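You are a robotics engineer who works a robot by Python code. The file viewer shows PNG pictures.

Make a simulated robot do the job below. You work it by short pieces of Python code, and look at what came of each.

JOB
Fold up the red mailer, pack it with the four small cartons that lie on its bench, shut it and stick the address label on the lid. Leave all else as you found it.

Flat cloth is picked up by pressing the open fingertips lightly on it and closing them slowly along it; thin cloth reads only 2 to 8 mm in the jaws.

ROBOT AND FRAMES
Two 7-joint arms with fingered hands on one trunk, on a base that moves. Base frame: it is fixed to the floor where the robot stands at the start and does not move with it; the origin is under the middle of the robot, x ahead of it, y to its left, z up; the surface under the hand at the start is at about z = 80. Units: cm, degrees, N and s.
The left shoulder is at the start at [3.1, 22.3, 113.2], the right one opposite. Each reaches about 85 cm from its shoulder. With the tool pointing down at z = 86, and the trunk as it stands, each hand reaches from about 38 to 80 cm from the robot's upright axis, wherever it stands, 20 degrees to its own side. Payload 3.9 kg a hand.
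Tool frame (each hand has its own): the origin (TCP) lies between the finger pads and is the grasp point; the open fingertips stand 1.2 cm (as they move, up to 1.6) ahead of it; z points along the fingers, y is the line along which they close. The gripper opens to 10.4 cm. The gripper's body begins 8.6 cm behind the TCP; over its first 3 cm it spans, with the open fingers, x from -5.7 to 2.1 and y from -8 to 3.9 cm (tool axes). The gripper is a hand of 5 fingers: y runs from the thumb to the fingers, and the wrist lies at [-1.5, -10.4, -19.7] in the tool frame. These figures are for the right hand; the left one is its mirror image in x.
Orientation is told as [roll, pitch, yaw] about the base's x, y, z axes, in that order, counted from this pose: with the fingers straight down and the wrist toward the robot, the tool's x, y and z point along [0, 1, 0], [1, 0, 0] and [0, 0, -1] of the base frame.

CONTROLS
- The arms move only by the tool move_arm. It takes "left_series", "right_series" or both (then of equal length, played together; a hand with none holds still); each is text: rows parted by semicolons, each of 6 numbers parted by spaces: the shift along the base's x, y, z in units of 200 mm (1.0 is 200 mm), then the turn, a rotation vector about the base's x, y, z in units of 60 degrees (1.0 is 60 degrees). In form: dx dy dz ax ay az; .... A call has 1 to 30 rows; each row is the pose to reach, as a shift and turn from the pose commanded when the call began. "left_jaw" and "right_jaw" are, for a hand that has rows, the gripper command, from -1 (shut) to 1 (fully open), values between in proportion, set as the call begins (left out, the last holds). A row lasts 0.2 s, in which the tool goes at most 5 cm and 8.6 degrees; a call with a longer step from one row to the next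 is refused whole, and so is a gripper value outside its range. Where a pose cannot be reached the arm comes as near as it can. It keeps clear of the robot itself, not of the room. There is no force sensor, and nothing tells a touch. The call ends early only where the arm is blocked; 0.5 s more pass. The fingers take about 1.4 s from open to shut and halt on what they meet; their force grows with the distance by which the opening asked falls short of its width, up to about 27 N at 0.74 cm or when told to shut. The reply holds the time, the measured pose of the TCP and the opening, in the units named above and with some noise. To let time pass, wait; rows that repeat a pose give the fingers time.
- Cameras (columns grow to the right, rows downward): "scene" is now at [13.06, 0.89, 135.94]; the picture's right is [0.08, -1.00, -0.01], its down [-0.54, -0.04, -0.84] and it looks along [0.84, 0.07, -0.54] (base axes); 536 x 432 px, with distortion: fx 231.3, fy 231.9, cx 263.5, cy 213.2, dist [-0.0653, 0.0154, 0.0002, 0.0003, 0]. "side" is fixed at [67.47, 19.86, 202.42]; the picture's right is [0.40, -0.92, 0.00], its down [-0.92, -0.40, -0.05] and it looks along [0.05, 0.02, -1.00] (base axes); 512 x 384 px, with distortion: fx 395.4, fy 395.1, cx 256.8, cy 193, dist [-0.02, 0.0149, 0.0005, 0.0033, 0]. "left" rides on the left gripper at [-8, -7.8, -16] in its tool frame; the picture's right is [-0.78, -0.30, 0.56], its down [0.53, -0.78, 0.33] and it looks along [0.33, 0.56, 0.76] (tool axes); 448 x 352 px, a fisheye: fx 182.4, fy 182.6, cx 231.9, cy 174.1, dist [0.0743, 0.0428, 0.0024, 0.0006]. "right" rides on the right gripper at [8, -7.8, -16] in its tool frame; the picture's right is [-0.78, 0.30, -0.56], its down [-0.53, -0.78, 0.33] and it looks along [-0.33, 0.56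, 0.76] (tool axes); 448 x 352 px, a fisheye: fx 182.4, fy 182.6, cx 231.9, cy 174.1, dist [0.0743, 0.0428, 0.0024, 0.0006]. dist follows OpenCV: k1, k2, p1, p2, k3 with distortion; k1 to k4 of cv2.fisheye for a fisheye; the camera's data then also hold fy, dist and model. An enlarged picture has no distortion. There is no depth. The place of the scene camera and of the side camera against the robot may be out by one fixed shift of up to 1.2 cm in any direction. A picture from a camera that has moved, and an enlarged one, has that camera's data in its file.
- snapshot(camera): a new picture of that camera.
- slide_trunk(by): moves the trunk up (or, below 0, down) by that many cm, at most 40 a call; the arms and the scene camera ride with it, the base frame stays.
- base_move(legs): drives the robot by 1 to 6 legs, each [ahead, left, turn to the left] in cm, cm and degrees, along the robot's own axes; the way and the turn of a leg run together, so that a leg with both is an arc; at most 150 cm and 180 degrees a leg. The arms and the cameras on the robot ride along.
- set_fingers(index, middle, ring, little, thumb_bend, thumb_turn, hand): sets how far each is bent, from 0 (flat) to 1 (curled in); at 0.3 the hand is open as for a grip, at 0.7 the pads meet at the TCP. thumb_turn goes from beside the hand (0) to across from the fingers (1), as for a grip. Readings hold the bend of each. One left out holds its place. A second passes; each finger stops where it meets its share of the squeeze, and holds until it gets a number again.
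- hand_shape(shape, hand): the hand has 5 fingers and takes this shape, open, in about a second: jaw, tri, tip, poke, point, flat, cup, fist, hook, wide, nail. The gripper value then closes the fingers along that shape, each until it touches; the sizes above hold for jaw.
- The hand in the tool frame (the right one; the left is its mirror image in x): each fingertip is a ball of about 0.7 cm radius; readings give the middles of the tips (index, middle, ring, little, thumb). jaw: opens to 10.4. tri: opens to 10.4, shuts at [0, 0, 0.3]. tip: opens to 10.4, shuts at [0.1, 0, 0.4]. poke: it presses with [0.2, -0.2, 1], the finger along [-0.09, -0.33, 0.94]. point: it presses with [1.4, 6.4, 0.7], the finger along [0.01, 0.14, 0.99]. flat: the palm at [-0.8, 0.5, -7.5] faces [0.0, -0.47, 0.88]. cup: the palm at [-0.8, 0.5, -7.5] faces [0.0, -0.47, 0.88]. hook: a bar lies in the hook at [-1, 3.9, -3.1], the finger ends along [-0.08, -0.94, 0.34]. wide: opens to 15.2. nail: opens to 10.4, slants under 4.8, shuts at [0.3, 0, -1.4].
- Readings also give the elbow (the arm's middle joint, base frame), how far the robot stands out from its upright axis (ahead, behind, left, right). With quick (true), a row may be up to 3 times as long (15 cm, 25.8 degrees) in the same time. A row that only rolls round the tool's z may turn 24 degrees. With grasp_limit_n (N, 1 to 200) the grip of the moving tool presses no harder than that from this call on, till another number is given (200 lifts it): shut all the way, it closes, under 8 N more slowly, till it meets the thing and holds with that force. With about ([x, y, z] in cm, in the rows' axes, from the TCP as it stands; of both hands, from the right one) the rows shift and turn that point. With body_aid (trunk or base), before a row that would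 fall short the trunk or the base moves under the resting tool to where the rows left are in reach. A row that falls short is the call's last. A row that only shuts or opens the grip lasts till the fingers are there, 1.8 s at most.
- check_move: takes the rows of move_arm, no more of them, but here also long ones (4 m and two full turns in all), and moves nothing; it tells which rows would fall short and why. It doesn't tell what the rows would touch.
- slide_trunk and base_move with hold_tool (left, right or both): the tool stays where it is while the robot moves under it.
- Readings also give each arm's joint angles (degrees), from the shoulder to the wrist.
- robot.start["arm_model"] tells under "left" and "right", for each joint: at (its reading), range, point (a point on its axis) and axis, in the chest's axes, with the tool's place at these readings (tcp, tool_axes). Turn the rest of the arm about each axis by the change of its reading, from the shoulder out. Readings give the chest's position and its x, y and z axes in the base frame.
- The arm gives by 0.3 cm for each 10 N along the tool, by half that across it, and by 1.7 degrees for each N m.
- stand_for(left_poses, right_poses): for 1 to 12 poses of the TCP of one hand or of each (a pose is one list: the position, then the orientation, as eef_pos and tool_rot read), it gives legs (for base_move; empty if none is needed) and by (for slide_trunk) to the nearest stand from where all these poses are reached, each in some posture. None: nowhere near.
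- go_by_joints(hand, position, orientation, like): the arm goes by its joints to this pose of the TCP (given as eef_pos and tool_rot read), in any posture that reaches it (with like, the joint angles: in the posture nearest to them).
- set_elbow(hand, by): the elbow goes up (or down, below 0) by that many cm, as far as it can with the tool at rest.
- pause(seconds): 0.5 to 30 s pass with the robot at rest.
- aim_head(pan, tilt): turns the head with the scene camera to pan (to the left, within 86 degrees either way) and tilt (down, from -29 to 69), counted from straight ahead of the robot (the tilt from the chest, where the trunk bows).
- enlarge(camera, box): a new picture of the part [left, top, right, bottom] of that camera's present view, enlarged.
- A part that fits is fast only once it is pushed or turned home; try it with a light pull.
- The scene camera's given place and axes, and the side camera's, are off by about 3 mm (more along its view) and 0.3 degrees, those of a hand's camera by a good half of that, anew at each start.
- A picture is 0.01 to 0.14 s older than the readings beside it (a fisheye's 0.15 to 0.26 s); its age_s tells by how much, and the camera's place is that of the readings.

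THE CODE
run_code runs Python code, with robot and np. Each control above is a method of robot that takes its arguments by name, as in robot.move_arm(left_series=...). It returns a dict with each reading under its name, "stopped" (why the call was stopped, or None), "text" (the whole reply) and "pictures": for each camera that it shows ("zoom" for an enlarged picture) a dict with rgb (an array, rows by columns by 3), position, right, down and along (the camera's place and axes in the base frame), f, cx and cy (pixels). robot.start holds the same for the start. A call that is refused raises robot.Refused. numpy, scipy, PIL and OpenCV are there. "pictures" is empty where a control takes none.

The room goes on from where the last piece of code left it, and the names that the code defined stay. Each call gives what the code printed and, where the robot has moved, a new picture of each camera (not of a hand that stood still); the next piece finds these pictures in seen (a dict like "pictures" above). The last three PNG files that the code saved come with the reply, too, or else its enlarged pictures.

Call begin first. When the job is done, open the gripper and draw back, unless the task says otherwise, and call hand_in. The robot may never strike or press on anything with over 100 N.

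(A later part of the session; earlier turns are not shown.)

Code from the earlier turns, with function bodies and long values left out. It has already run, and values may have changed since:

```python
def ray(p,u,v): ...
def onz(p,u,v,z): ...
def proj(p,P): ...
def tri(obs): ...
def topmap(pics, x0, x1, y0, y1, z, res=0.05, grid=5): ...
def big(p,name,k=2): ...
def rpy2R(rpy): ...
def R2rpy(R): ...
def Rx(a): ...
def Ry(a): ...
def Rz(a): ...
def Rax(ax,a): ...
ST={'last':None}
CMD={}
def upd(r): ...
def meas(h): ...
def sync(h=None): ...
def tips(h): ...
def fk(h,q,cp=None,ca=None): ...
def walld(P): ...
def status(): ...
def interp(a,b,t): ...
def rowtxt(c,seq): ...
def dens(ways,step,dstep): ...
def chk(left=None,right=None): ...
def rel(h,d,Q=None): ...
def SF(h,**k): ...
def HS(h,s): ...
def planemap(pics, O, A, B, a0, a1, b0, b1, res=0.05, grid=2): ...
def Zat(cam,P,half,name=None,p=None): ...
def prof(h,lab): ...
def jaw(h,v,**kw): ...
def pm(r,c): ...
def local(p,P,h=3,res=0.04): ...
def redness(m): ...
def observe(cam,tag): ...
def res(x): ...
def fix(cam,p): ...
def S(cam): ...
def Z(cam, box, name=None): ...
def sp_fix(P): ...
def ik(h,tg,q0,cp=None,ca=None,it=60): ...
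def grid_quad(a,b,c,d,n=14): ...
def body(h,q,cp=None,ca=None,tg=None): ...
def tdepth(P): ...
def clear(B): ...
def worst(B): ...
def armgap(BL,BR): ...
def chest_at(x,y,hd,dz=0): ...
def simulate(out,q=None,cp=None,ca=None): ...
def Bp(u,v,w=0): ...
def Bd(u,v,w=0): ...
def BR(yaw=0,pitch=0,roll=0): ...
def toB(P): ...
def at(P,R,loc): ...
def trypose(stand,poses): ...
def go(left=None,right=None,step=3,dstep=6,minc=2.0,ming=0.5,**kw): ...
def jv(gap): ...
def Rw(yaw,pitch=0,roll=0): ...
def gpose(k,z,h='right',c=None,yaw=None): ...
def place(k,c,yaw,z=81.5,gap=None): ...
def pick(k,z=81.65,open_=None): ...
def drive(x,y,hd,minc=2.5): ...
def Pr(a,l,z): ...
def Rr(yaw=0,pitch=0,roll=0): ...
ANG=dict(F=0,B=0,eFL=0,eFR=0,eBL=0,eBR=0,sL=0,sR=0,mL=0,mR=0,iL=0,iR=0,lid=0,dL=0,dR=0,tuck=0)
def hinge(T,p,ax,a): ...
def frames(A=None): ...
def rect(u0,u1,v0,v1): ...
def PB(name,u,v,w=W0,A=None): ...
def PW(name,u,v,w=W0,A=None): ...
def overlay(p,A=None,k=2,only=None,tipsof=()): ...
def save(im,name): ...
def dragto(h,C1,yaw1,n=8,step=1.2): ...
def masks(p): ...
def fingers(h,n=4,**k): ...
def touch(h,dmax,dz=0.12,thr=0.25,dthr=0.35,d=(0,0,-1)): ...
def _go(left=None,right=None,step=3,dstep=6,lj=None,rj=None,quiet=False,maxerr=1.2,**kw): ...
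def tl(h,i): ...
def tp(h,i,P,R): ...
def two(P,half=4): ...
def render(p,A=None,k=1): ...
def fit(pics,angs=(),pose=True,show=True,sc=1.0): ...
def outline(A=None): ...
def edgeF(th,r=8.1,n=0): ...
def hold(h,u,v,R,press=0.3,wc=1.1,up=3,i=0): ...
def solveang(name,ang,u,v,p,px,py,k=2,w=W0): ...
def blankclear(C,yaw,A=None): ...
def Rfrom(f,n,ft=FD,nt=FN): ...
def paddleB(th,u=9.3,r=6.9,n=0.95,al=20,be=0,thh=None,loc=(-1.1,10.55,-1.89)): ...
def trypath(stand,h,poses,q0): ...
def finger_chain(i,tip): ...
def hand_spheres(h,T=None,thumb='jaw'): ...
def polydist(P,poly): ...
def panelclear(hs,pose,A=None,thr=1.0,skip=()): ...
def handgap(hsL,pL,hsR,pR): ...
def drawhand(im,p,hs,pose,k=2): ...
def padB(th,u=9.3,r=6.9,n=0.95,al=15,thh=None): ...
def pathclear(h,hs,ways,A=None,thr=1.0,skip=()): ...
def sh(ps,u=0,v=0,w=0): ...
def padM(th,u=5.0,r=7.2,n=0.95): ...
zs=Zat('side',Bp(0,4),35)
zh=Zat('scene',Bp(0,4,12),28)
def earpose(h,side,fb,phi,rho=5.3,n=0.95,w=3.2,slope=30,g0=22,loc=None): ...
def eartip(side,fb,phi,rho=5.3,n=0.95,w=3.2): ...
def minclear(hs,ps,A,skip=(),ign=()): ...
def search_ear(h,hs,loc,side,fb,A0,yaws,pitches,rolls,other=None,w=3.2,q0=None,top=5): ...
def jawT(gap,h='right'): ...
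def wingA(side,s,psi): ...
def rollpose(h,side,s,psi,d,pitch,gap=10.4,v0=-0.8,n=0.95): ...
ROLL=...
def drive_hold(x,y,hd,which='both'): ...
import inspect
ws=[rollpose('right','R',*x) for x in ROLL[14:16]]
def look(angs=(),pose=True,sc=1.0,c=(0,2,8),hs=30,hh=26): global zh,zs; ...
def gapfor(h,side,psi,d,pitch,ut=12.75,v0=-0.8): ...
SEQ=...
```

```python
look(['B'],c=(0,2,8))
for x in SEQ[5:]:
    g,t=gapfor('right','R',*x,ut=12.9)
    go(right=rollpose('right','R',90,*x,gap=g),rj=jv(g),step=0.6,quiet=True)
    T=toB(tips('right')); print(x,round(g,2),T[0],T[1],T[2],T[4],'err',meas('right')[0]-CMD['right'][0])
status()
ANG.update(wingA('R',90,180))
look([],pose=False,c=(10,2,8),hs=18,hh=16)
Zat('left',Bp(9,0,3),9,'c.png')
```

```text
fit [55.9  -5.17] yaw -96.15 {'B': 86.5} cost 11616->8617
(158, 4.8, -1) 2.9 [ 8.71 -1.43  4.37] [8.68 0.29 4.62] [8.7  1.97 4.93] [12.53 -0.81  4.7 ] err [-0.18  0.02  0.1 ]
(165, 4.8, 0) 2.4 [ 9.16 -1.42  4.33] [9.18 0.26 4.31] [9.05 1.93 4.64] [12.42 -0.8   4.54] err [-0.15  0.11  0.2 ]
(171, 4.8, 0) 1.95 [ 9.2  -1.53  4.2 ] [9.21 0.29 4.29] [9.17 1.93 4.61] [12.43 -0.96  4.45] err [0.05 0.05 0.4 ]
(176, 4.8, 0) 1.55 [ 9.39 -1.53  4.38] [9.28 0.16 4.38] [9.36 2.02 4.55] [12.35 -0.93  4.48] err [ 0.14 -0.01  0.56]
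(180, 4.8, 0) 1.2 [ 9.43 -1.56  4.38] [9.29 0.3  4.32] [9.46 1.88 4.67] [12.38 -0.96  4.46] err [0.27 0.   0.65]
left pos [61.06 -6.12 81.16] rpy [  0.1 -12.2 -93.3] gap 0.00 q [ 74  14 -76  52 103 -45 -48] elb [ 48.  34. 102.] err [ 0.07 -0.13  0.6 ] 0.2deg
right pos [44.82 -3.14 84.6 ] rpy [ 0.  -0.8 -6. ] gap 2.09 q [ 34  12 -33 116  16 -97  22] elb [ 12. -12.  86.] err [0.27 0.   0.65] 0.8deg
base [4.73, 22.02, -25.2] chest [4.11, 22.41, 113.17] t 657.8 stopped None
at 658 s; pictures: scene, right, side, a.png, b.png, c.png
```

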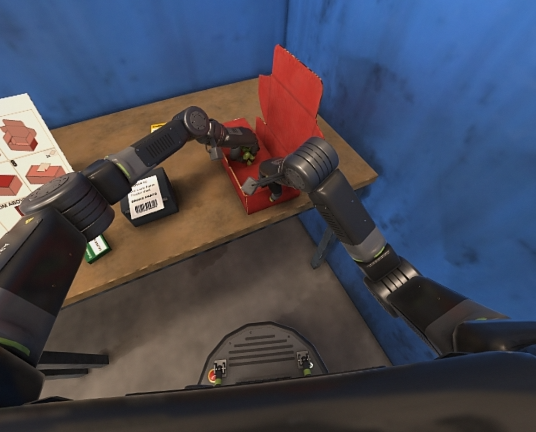

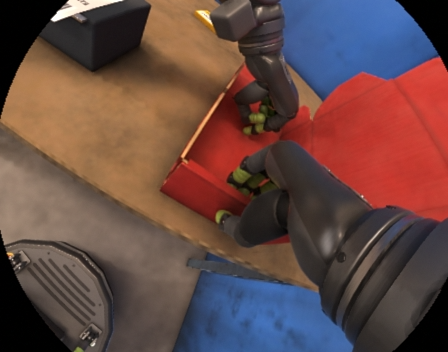

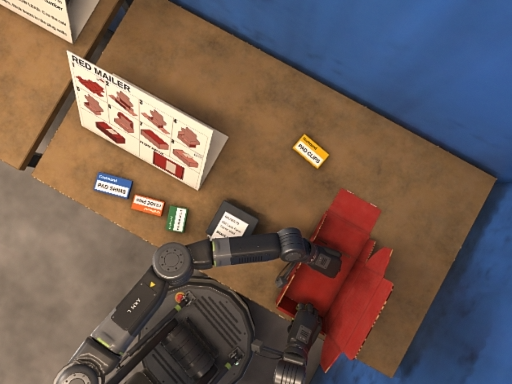

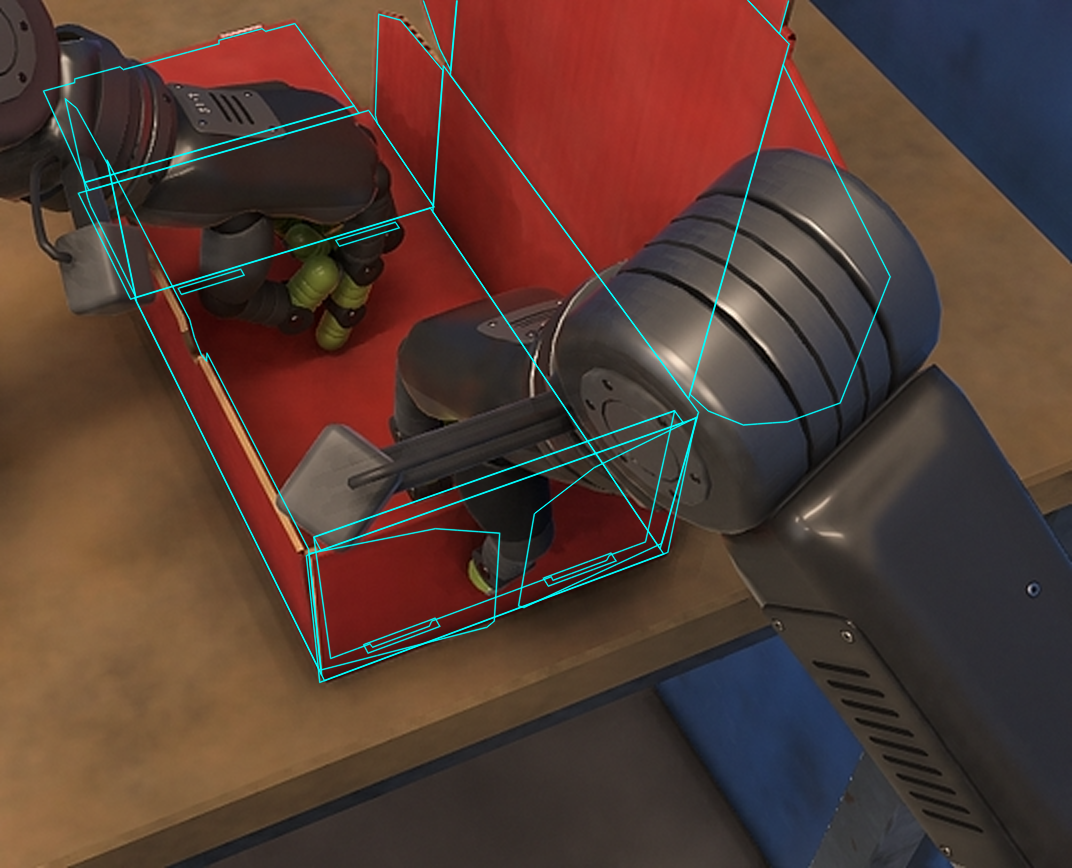

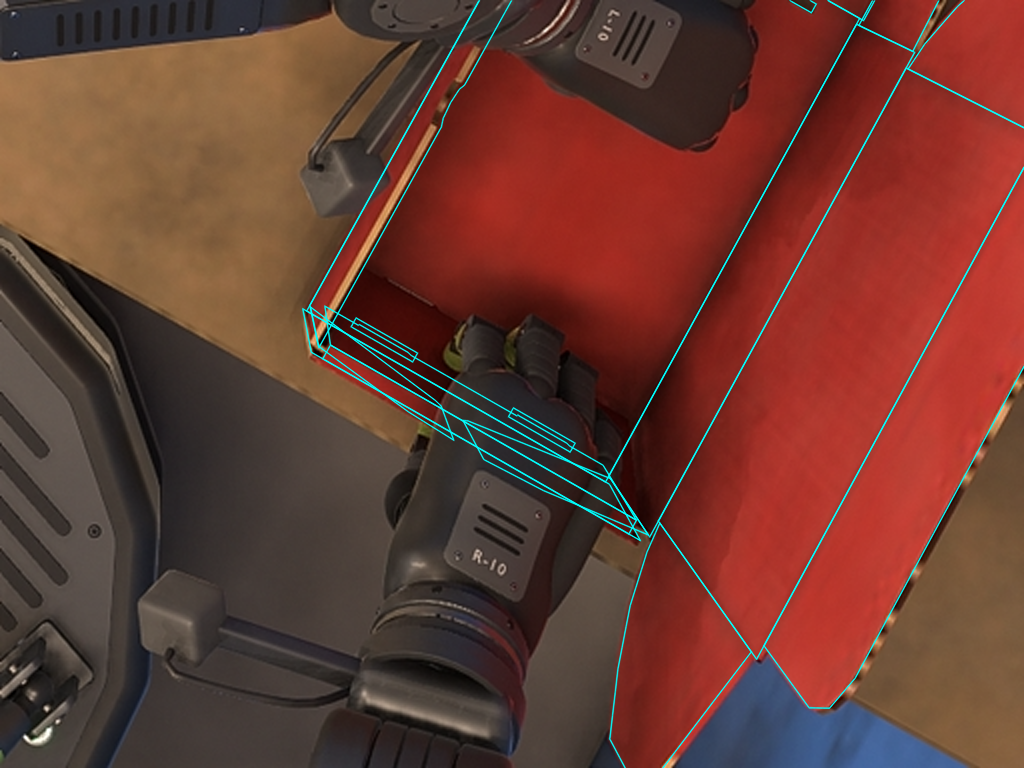

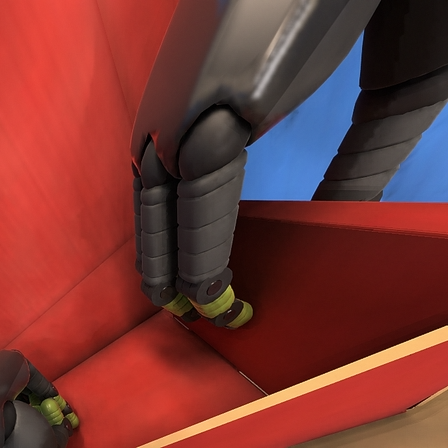

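```python
for i in range(4):
    go(right=rel('right',(0,0,0.22)),step=0.6,quiet=True)
    T=toB(tips('right')); print(T[0],T[1],T[2],T[4],'err',meas('right')[0]-CMD['right'][0])
status()
look([],pose=False,c=(10,2,8),hs=14,hh=16)
Zat('left',Bp(9,-2,2),7,'c.png')
```

```text
[ 9.49 -1.55  4.47] [9.38 0.34 4.33] [9.53 1.89 4.77] [12.44 -0.95  4.57] err [0.21 0.   0.53]
[ 9.55 -1.41  4.44] [9.44 0.38 4.46] [9.59 1.93 4.9 ] [12.51 -0.91  4.71] err [ 0.14 -0.04  0.45]
[ 9.55 -1.47  4.26] [9.5  0.36 4.26] [9.65 1.91 4.7 ] [12.48 -0.86  4.52] err [ 0.09 -0.01  0.03]
[ 9.59 -1.49  4.21] [9.48 0.36 4.28] [9.63 1.91 4.72] [12.47 -0.85  4.56] err [ 0.1  -0.02 -0.16]
left pos [60.99 -6.14 81.09] rpy [ -0.2 -12.2 -93.2] gap 0.00 q [ 74  14 -76  52 103 -45 -48] elb [ 48.  34. 102.] err [-0.   -0.15  0.53] 0.3deg
right pos [44.65 -3.16 84.67] rpy [-0.1  0.  -5.9] gap 1.99 q [ 35  12 -33 116  17 -98  23] elb [ 12. -12.  86.] err [ 0.1  -0.02 -0.16] 0.3deg
base [4.73, 22.02, -25.2] chest [4.16, 22.39, 113.16] t 660.4 stopped None
at 660 s; pictures: scene, side, a.png, b.png, c.png
```

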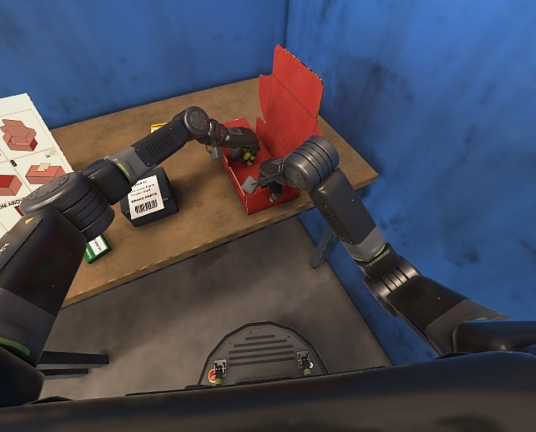

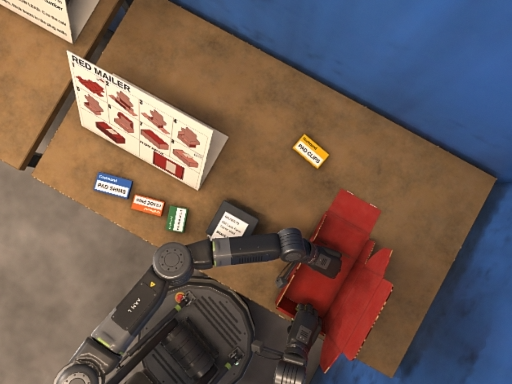

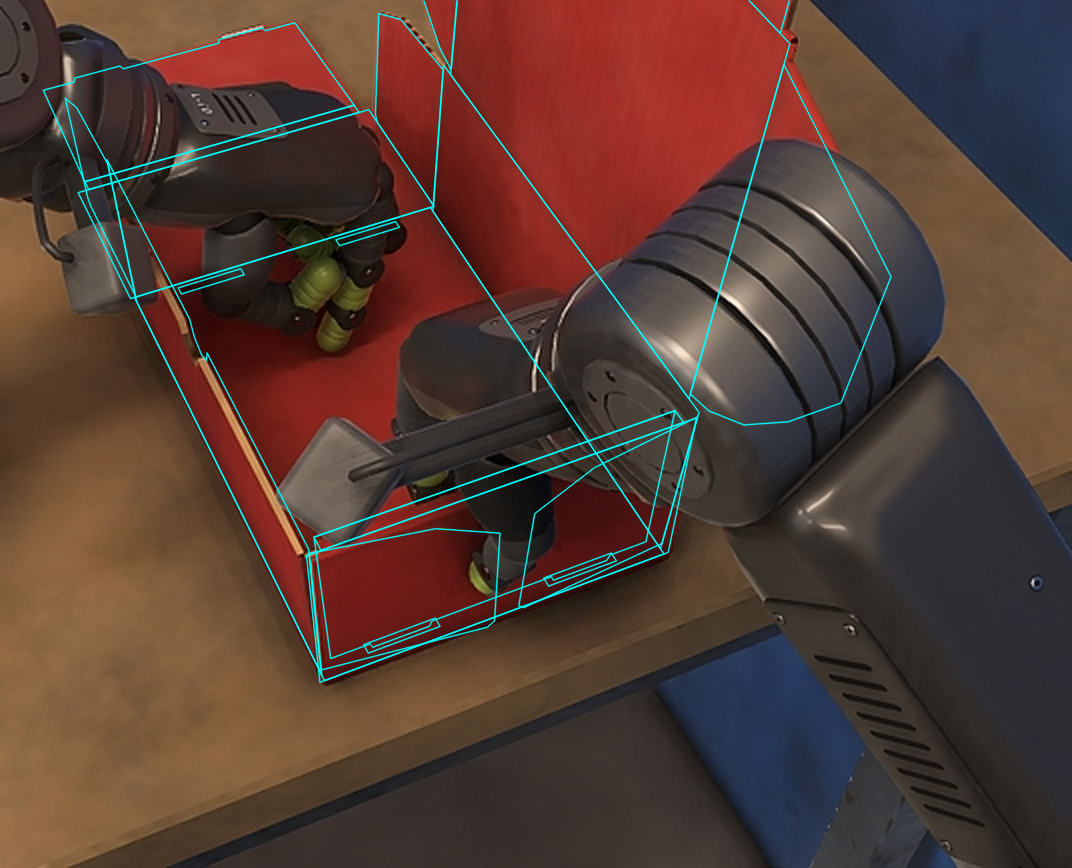

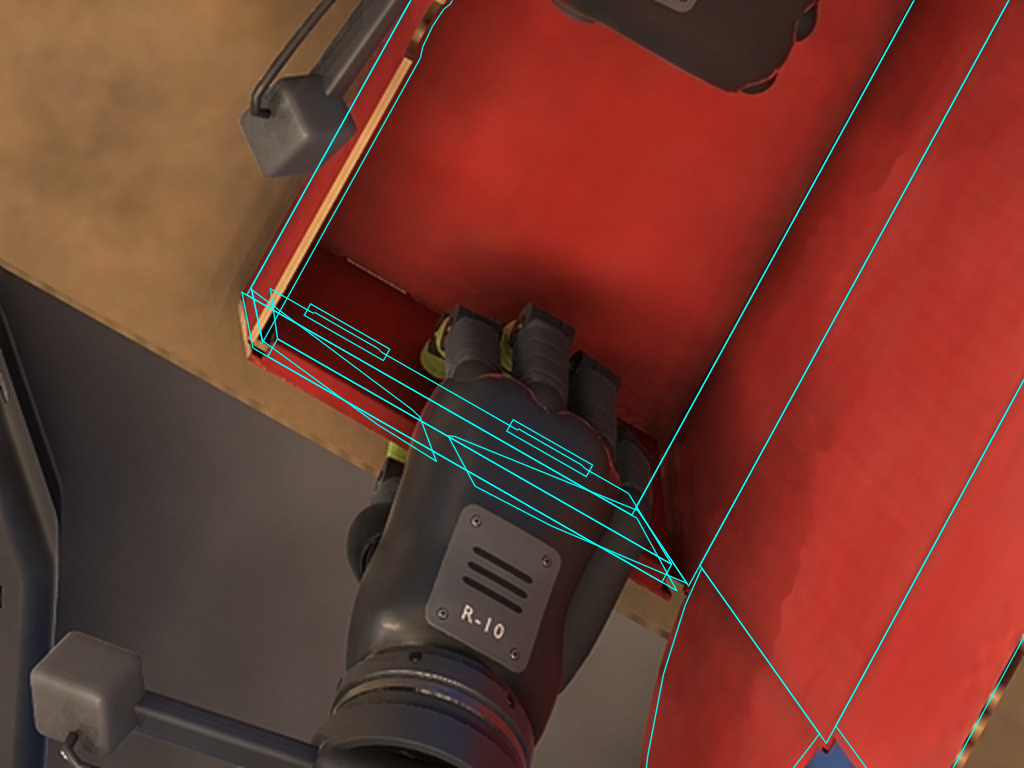

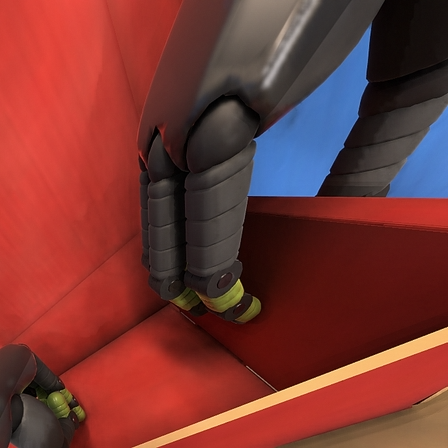

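```python
r=jaw('right',-1,grasp_limit_n=40)
T=toB(tips('right')); print(T[0],T[1],T[2],T[4],'err',meas('right')[0]-CMD['right'][0])
print(r['text'])
r=robot.pause(seconds=1.0); upd(r)
T=toB(tips('right')); print(T[0],T[1],T[2],T[4],'err',meas('right')[0]-CMD['right'][0])
look([],pose=False,c=(10,2,8),hs=14,hh=16)
Zat('left',Bp(9,-2,2),7,'c.png')
```

```text
[ 9.62 -1.4   4.34] [9.48 0.34 4.27] [9.62 1.89 4.71] [12.47 -0.87  4.55] err [ 0.1   0.   -0.17]
time: 661.0
left_eef_pos: [60.99, -6.13, 81.1]
left_tool_rot: [-0.2, -12.2, -93.2]
left_finger_gap: 0.0
left_shape: poke
left_bend: [0.75, 0.93, 0.95, 0.96, 1.0, 1.0]
left_fingertips: [[-0.37, -0.97, -0.11], [0.9, -0.34, -4.63], [2.49, -0.72, -5.6], [3.72, -0.97, -6.2], [-0.52, -0.26, -4.08]]
left_joint angles: [73.9, 14.4, -76.0, 52.1, 103.4, -45.4, -47.7]
left_elbow: [47.62, 33.93, 101.72]
right_eef_pos: [44.65, -3.14, 84.66]
right_tool_rot: [0.0, 0.0, -5.8]
right_finger_gap: 2.0
right_shape: jaw
right_bend: [0.62, 0.61, 0.62, 0.65, 0.64, 1.0]
right_fingertips: [[0.58, 1.78, 0.32], [-1.16, 1.91, 0.39], [-2.71, 1.76, -0.05], [-4.18, 1.64, -1.16], [0.06, -1.07, 0.11]]
right_joint angles: [34.8, 12.0, -33.1, 115.8, 16.7, -97.8, 22.5]
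right_elbow: [12.1, -12.42, 85.5]
right joints allow a turn about the tool's z of: [40.0, -210.0]
trunk travel left (down, up): [-24.5, 14.7]
robot x, y, heading: [4.73, 22.02, -25.2]
stands out: [68.8, 39.6, 36.1, 34.9]
chest position: [4.16, 22.4, 113.16]
chest axes: [[0.9026, -0.4233, -0.0785], [0.4246, 0.9054, -0.0002], [0.0712, -0.0332, 0.9969]]
head pan, tilt: [-5.0, 52.0]
[ 9.73 -1.37  4.32] [9.7  0.21 4.32] [9.77 1.91 4.62] [12.52 -0.83  4.52] err [ 0.04  0.04 -0.19]
at 662 s; pictures: scene, side, a.png, b.png, c.png
```

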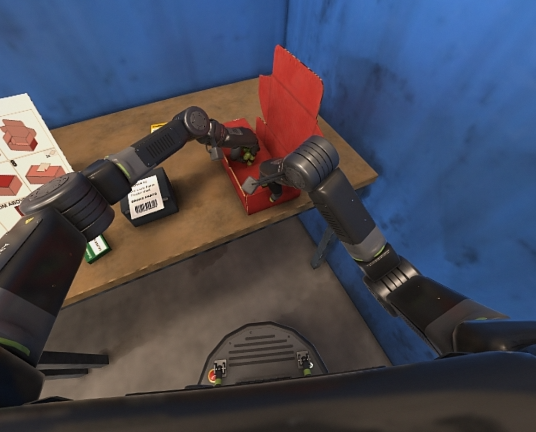

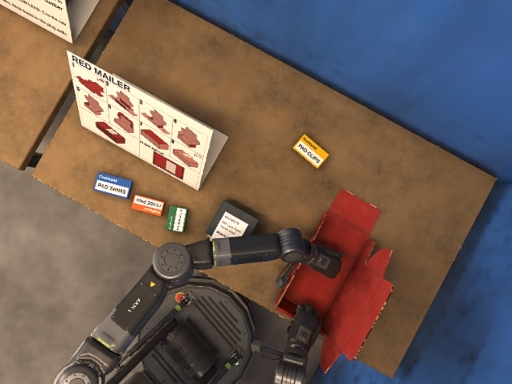

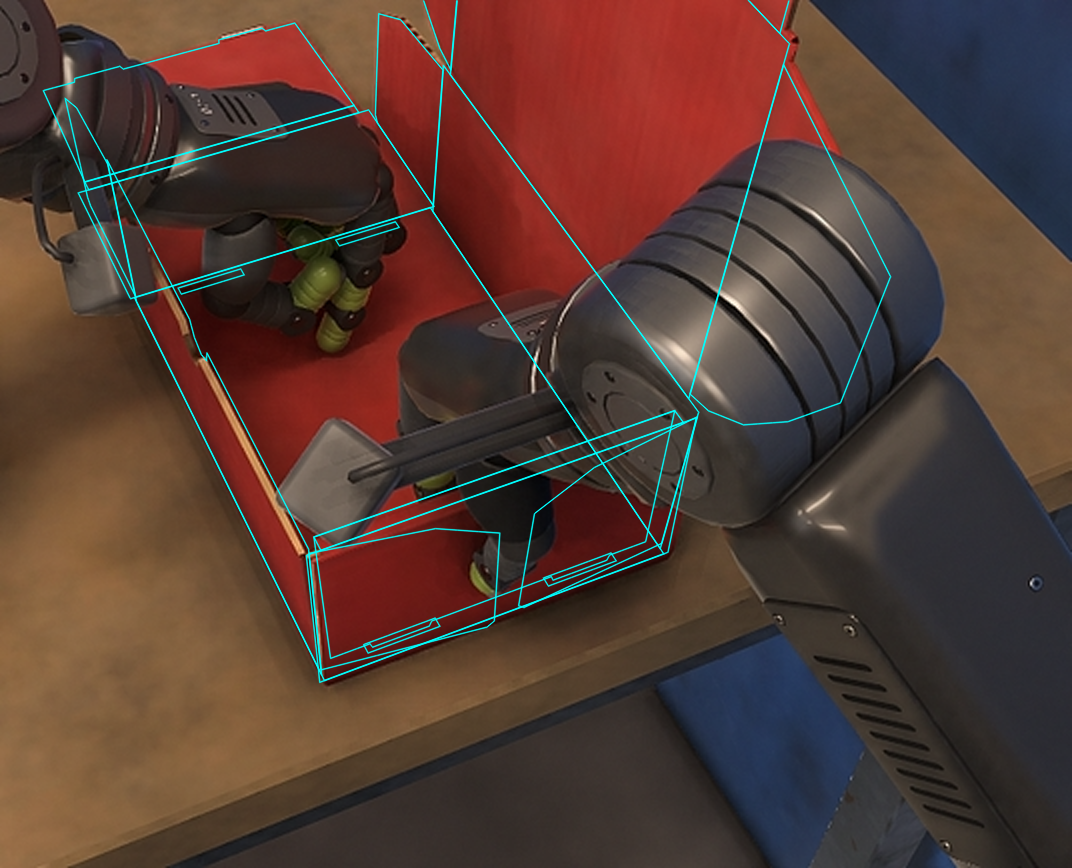

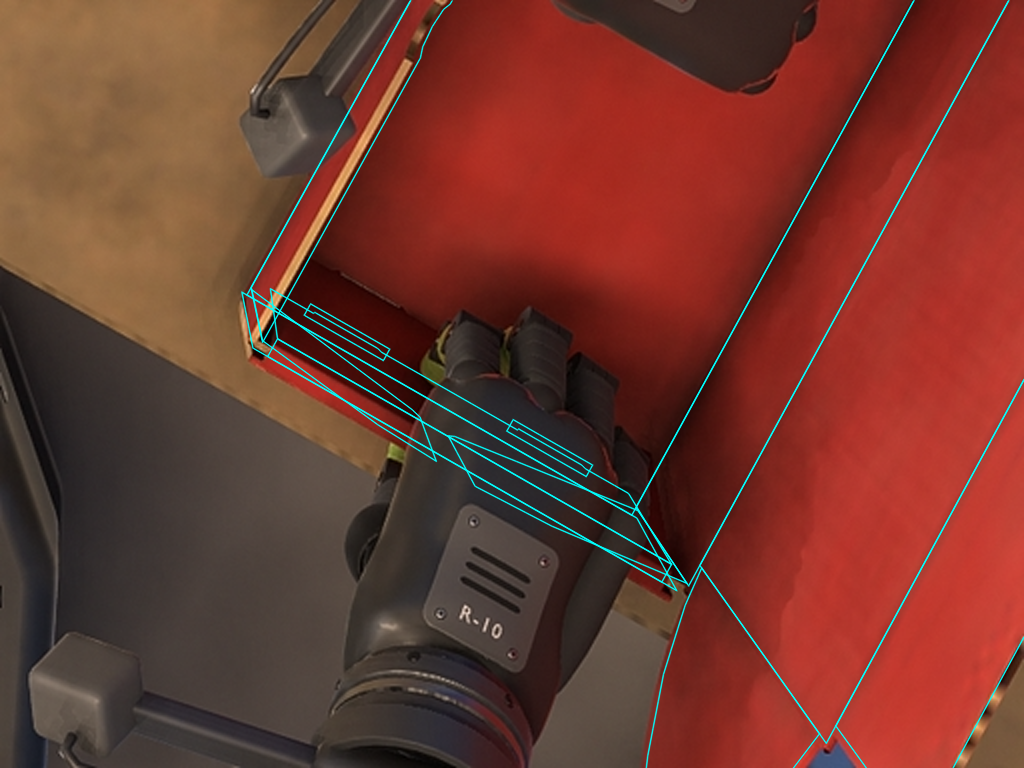

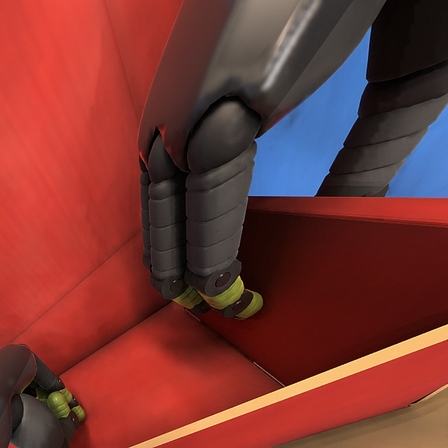

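```python
for i in range(5):
    r=robot.pause(seconds=1.0); upd(r)
    T=toB(tips('right')); print(r['right_finger_gap'],T[0],T[1],T[2],T[4],'err',meas('right')[0]-CMD['right'][0])
look([],pose=False,c=(10,2,8),hs=14,hh=16)
Zat('left',Bp(9,-2,2),7,'c.png')
```

```text
1.76 [ 9.96 -1.3   4.53] [9.92 0.31 4.55] [9.84 1.97 4.86] [12.57 -0.78  4.7 ] err [-0.01  0.   -0.01]
1.66 [10.08 -1.2   4.52] [9.94 0.31 4.56] [9.98 1.92 5.06] [12.48 -0.81  4.76] err [-0.03  0.    0.  ]
1.3 [10.39 -1.3   4.46] [10.4  0.5  4.5] [10.29  2.08  4.95] [12.61 -0.74  4.52] err [-0.24 -0.14 -0.04]
1.23 [10.49 -1.4   4.42] [10.4   0.44  4.54] [10.37  2.14  4.92] [12.42 -0.69  4.64] err [-0.13 -0.09 -0.09]
1.09 [10.42 -1.21  4.41] [10.5   0.34  4.48] [10.34  2.1   4.91] [12.39 -0.73  4.64] err [-0.1  -0.05 -0.09]
at 668 s; pictures: scene, right, side, a.png, b.png, c.png
```

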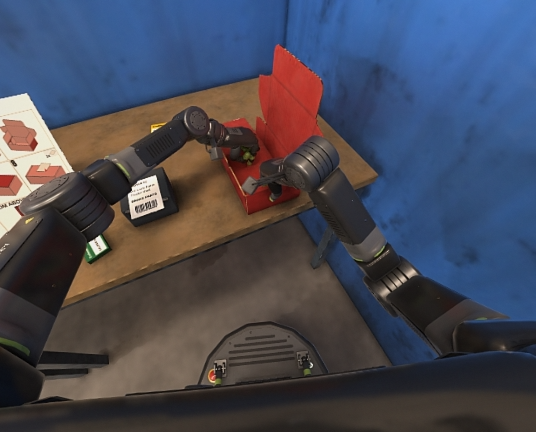

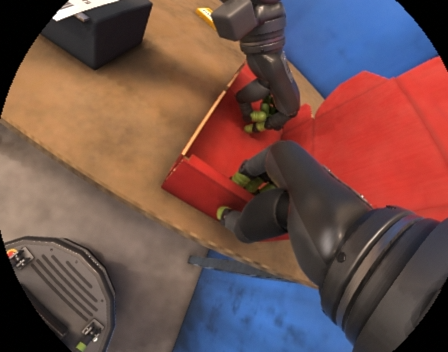

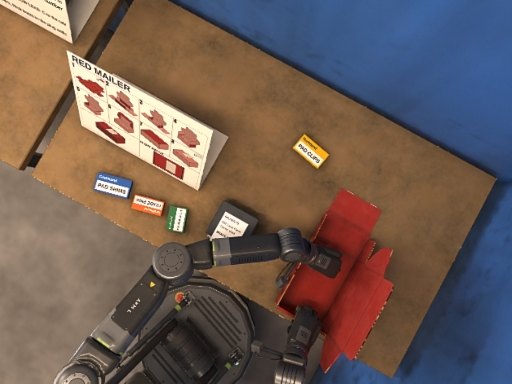

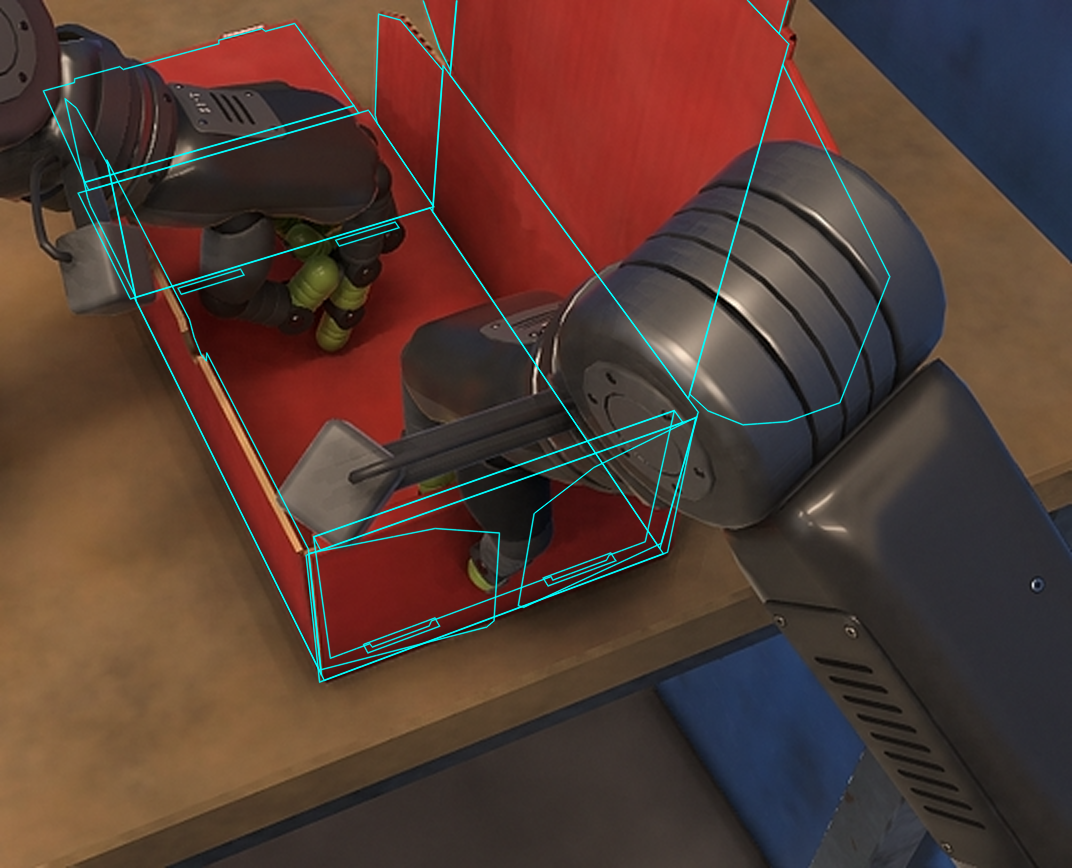

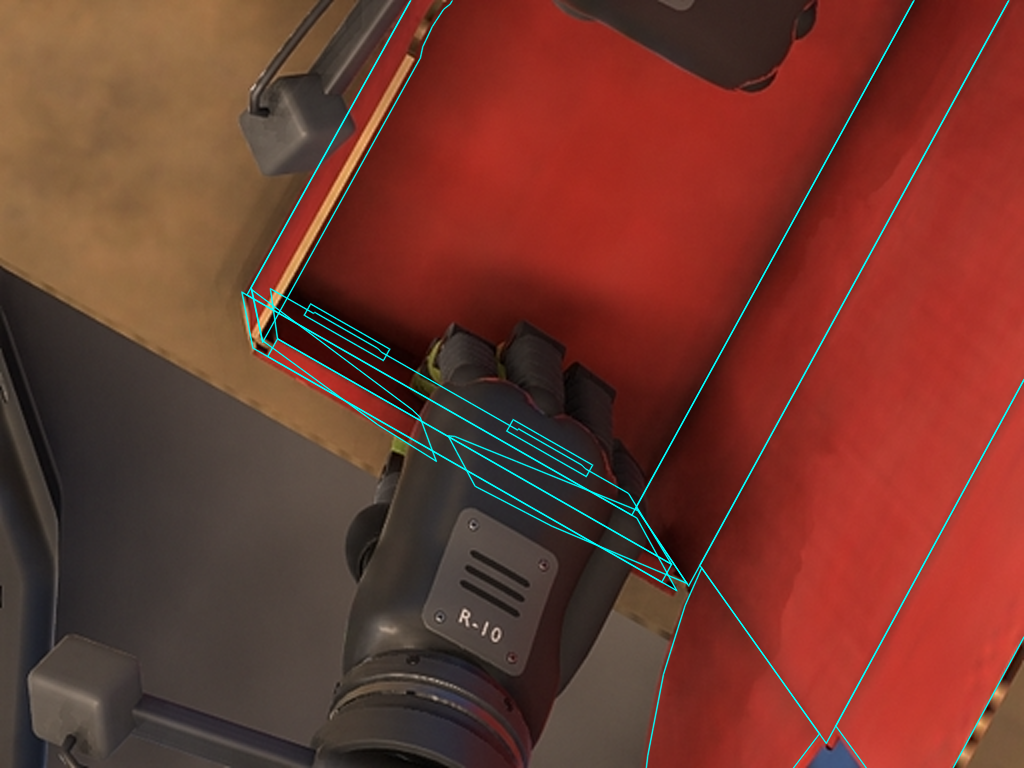

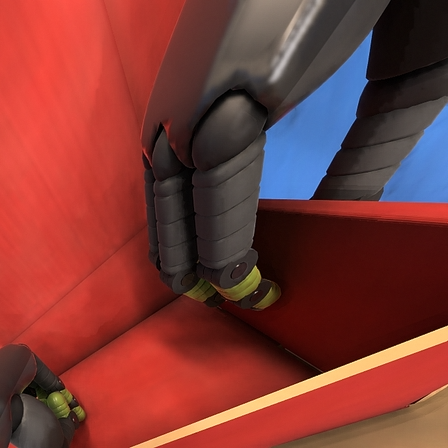

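```python
for i in range(3):
    r=robot.pause(seconds=1.0); upd(r)
    T=toB(tips('right')); print(r['right_finger_gap'],T[0],T[1],T[2],T[4],'err',meas('right')[0]-CMD['right'][0])
Zat('left',Bp(11,-3,0.5),4,'a.png')
jaw('right',jv(3.2),grasp_limit_n=27); upd(robot.pause(seconds=1.0))
T=toB(tips('right')); print(T[0],T[1],T[2],T[4],'err',meas('right')[0]-CMD['right'][0])
Zat('left',Bp(11,-3,0.5),4,'b.png')
Zat('side',Bp(11,0,0),10,'c.png')
```

```text
0.95 [10.53 -1.33  4.48] [10.5  0.4  4.5] [10.47  2.04  4.95] [12.39 -0.67  4.66] err [-0.1  -0.11 -0.07]
0.95 [10.53 -1.32  4.48] [10.5   0.41  4.5 ] [10.4   2.07  4.82] [12.39 -0.66  4.66] err [-0.1  -0.12 -0.07]
0.94 [10.52 -1.33  4.49] [10.49  0.4   4.51] [10.38  2.06  4.83] [12.4  -0.81  4.52] err [-0.09 -0.11 -0.07]
[ 9.46 -1.27  4.52] [9.56 0.42 4.49] [9.45 2.08 4.94] [14.23 -0.78  4.58] err [-0.32 -0.05  0.09]
at 674 s; pictures: scene, right, side, a.png, b.png, c.png
```

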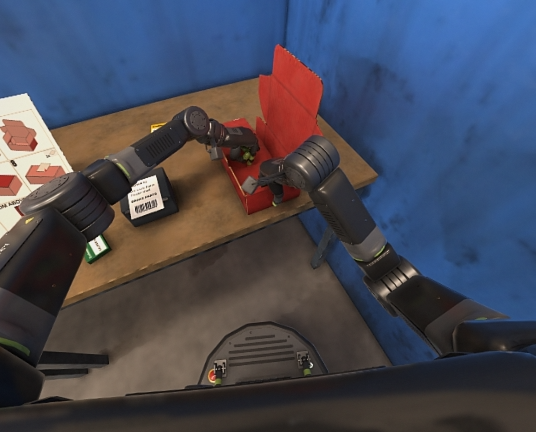

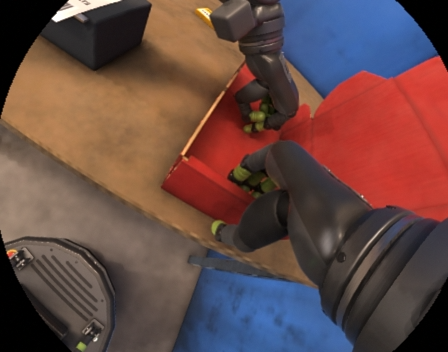

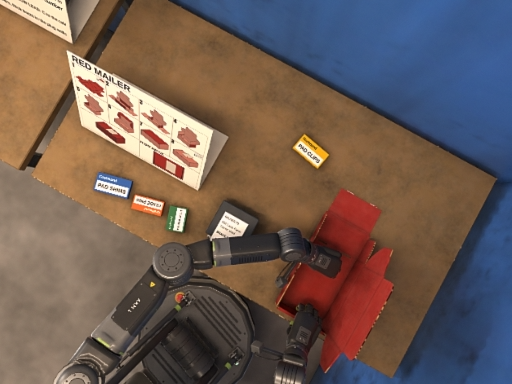

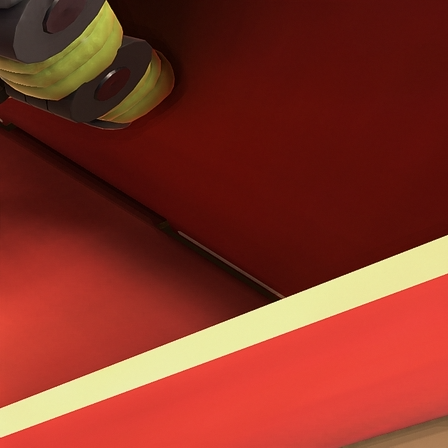

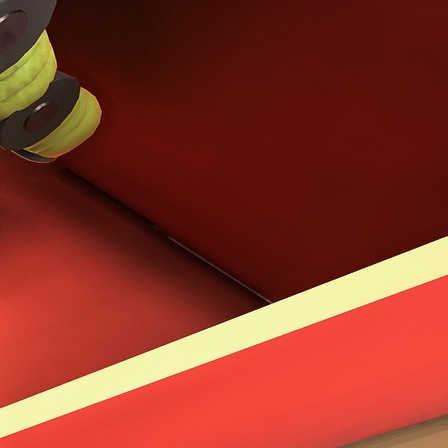

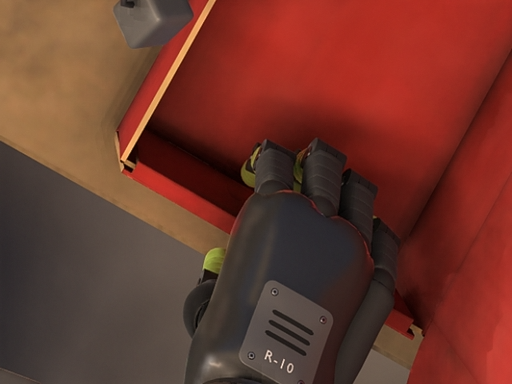

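```python
go(right=[rel('right',(0,0,4)),rel('right',(0,0,9))],step=2,quiet=True)
p=CMD['right']
go(right=(p[0]+Bd(8,-2,2),BR(90,-25)),quiet=True)
status()
look(['B'],c=(5,2,8),hs=22,hh=20)
Zat('left',Bp(11,0,3),8,'c.png')
```

```text
plan {'right': (15.0, 'wall', 'elbow')} {'right': np.float64(2.0)} (9.7, 'cam', 'h2') {'right': array([  39,   23,  -42,  144,   12, -100,   40])}
Traceback (most recent call last):
  File "code103", line 3, in <module>
    go(right=(p[0]+Bd(8,-2,2),BR(90,-25)),quiet=True)
    ~~^^^^^^^^^^^^^^^^^^^^^^^^^^^^^^^^^^^^^^^^^^^^^^^
  File "code22", line 11, in go
    if bad: raise RuntimeError('plan refused')
            ^^^^^^^^^^^^^^^^^^^^^^^^^^^^^^^^^^
RuntimeError: plan refused
at 675 s; pictures: scene, right, side
```

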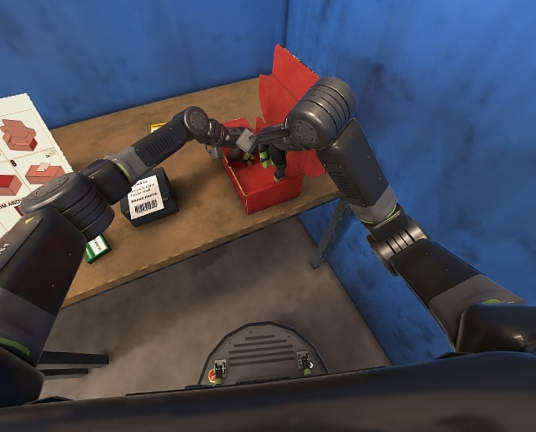

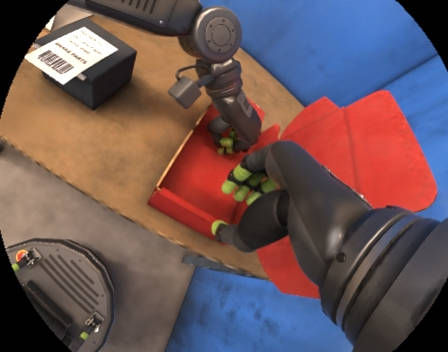

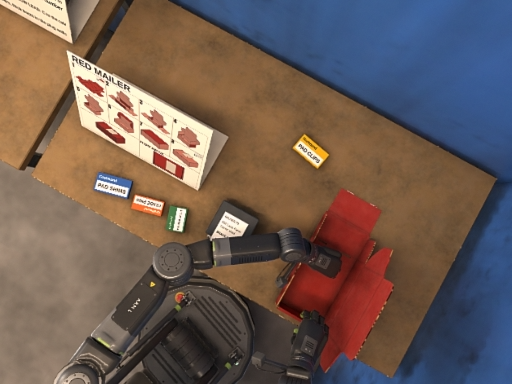

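```python
Zat('left',Bp(11,0,3),8,'c.png')
sync()
go(left=[rel('left',(0,0,2)),rel('left',(0,0,13))],step=2.5,quiet=True)
go(left=[(np.array([55,12,100.]),Rw(-80,-15)),(np.array([45,30,101.]),Rw(-60,-20))],quiet=True)
status()
look(['B'],c=(0,2,8))
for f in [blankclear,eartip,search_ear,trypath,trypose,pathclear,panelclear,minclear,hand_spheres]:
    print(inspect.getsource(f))
```

```text
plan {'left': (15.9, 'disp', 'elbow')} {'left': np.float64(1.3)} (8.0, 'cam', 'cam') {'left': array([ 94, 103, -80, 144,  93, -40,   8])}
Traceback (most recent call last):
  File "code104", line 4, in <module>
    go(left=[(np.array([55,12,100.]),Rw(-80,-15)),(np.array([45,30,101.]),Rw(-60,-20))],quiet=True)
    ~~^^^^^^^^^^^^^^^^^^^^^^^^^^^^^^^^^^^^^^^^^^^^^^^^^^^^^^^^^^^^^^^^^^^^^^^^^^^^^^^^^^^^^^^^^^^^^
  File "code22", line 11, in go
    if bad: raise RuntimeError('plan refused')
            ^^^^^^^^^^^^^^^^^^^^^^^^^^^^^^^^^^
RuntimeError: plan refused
at 677 s; pictures: scene, left, side, c.png
```

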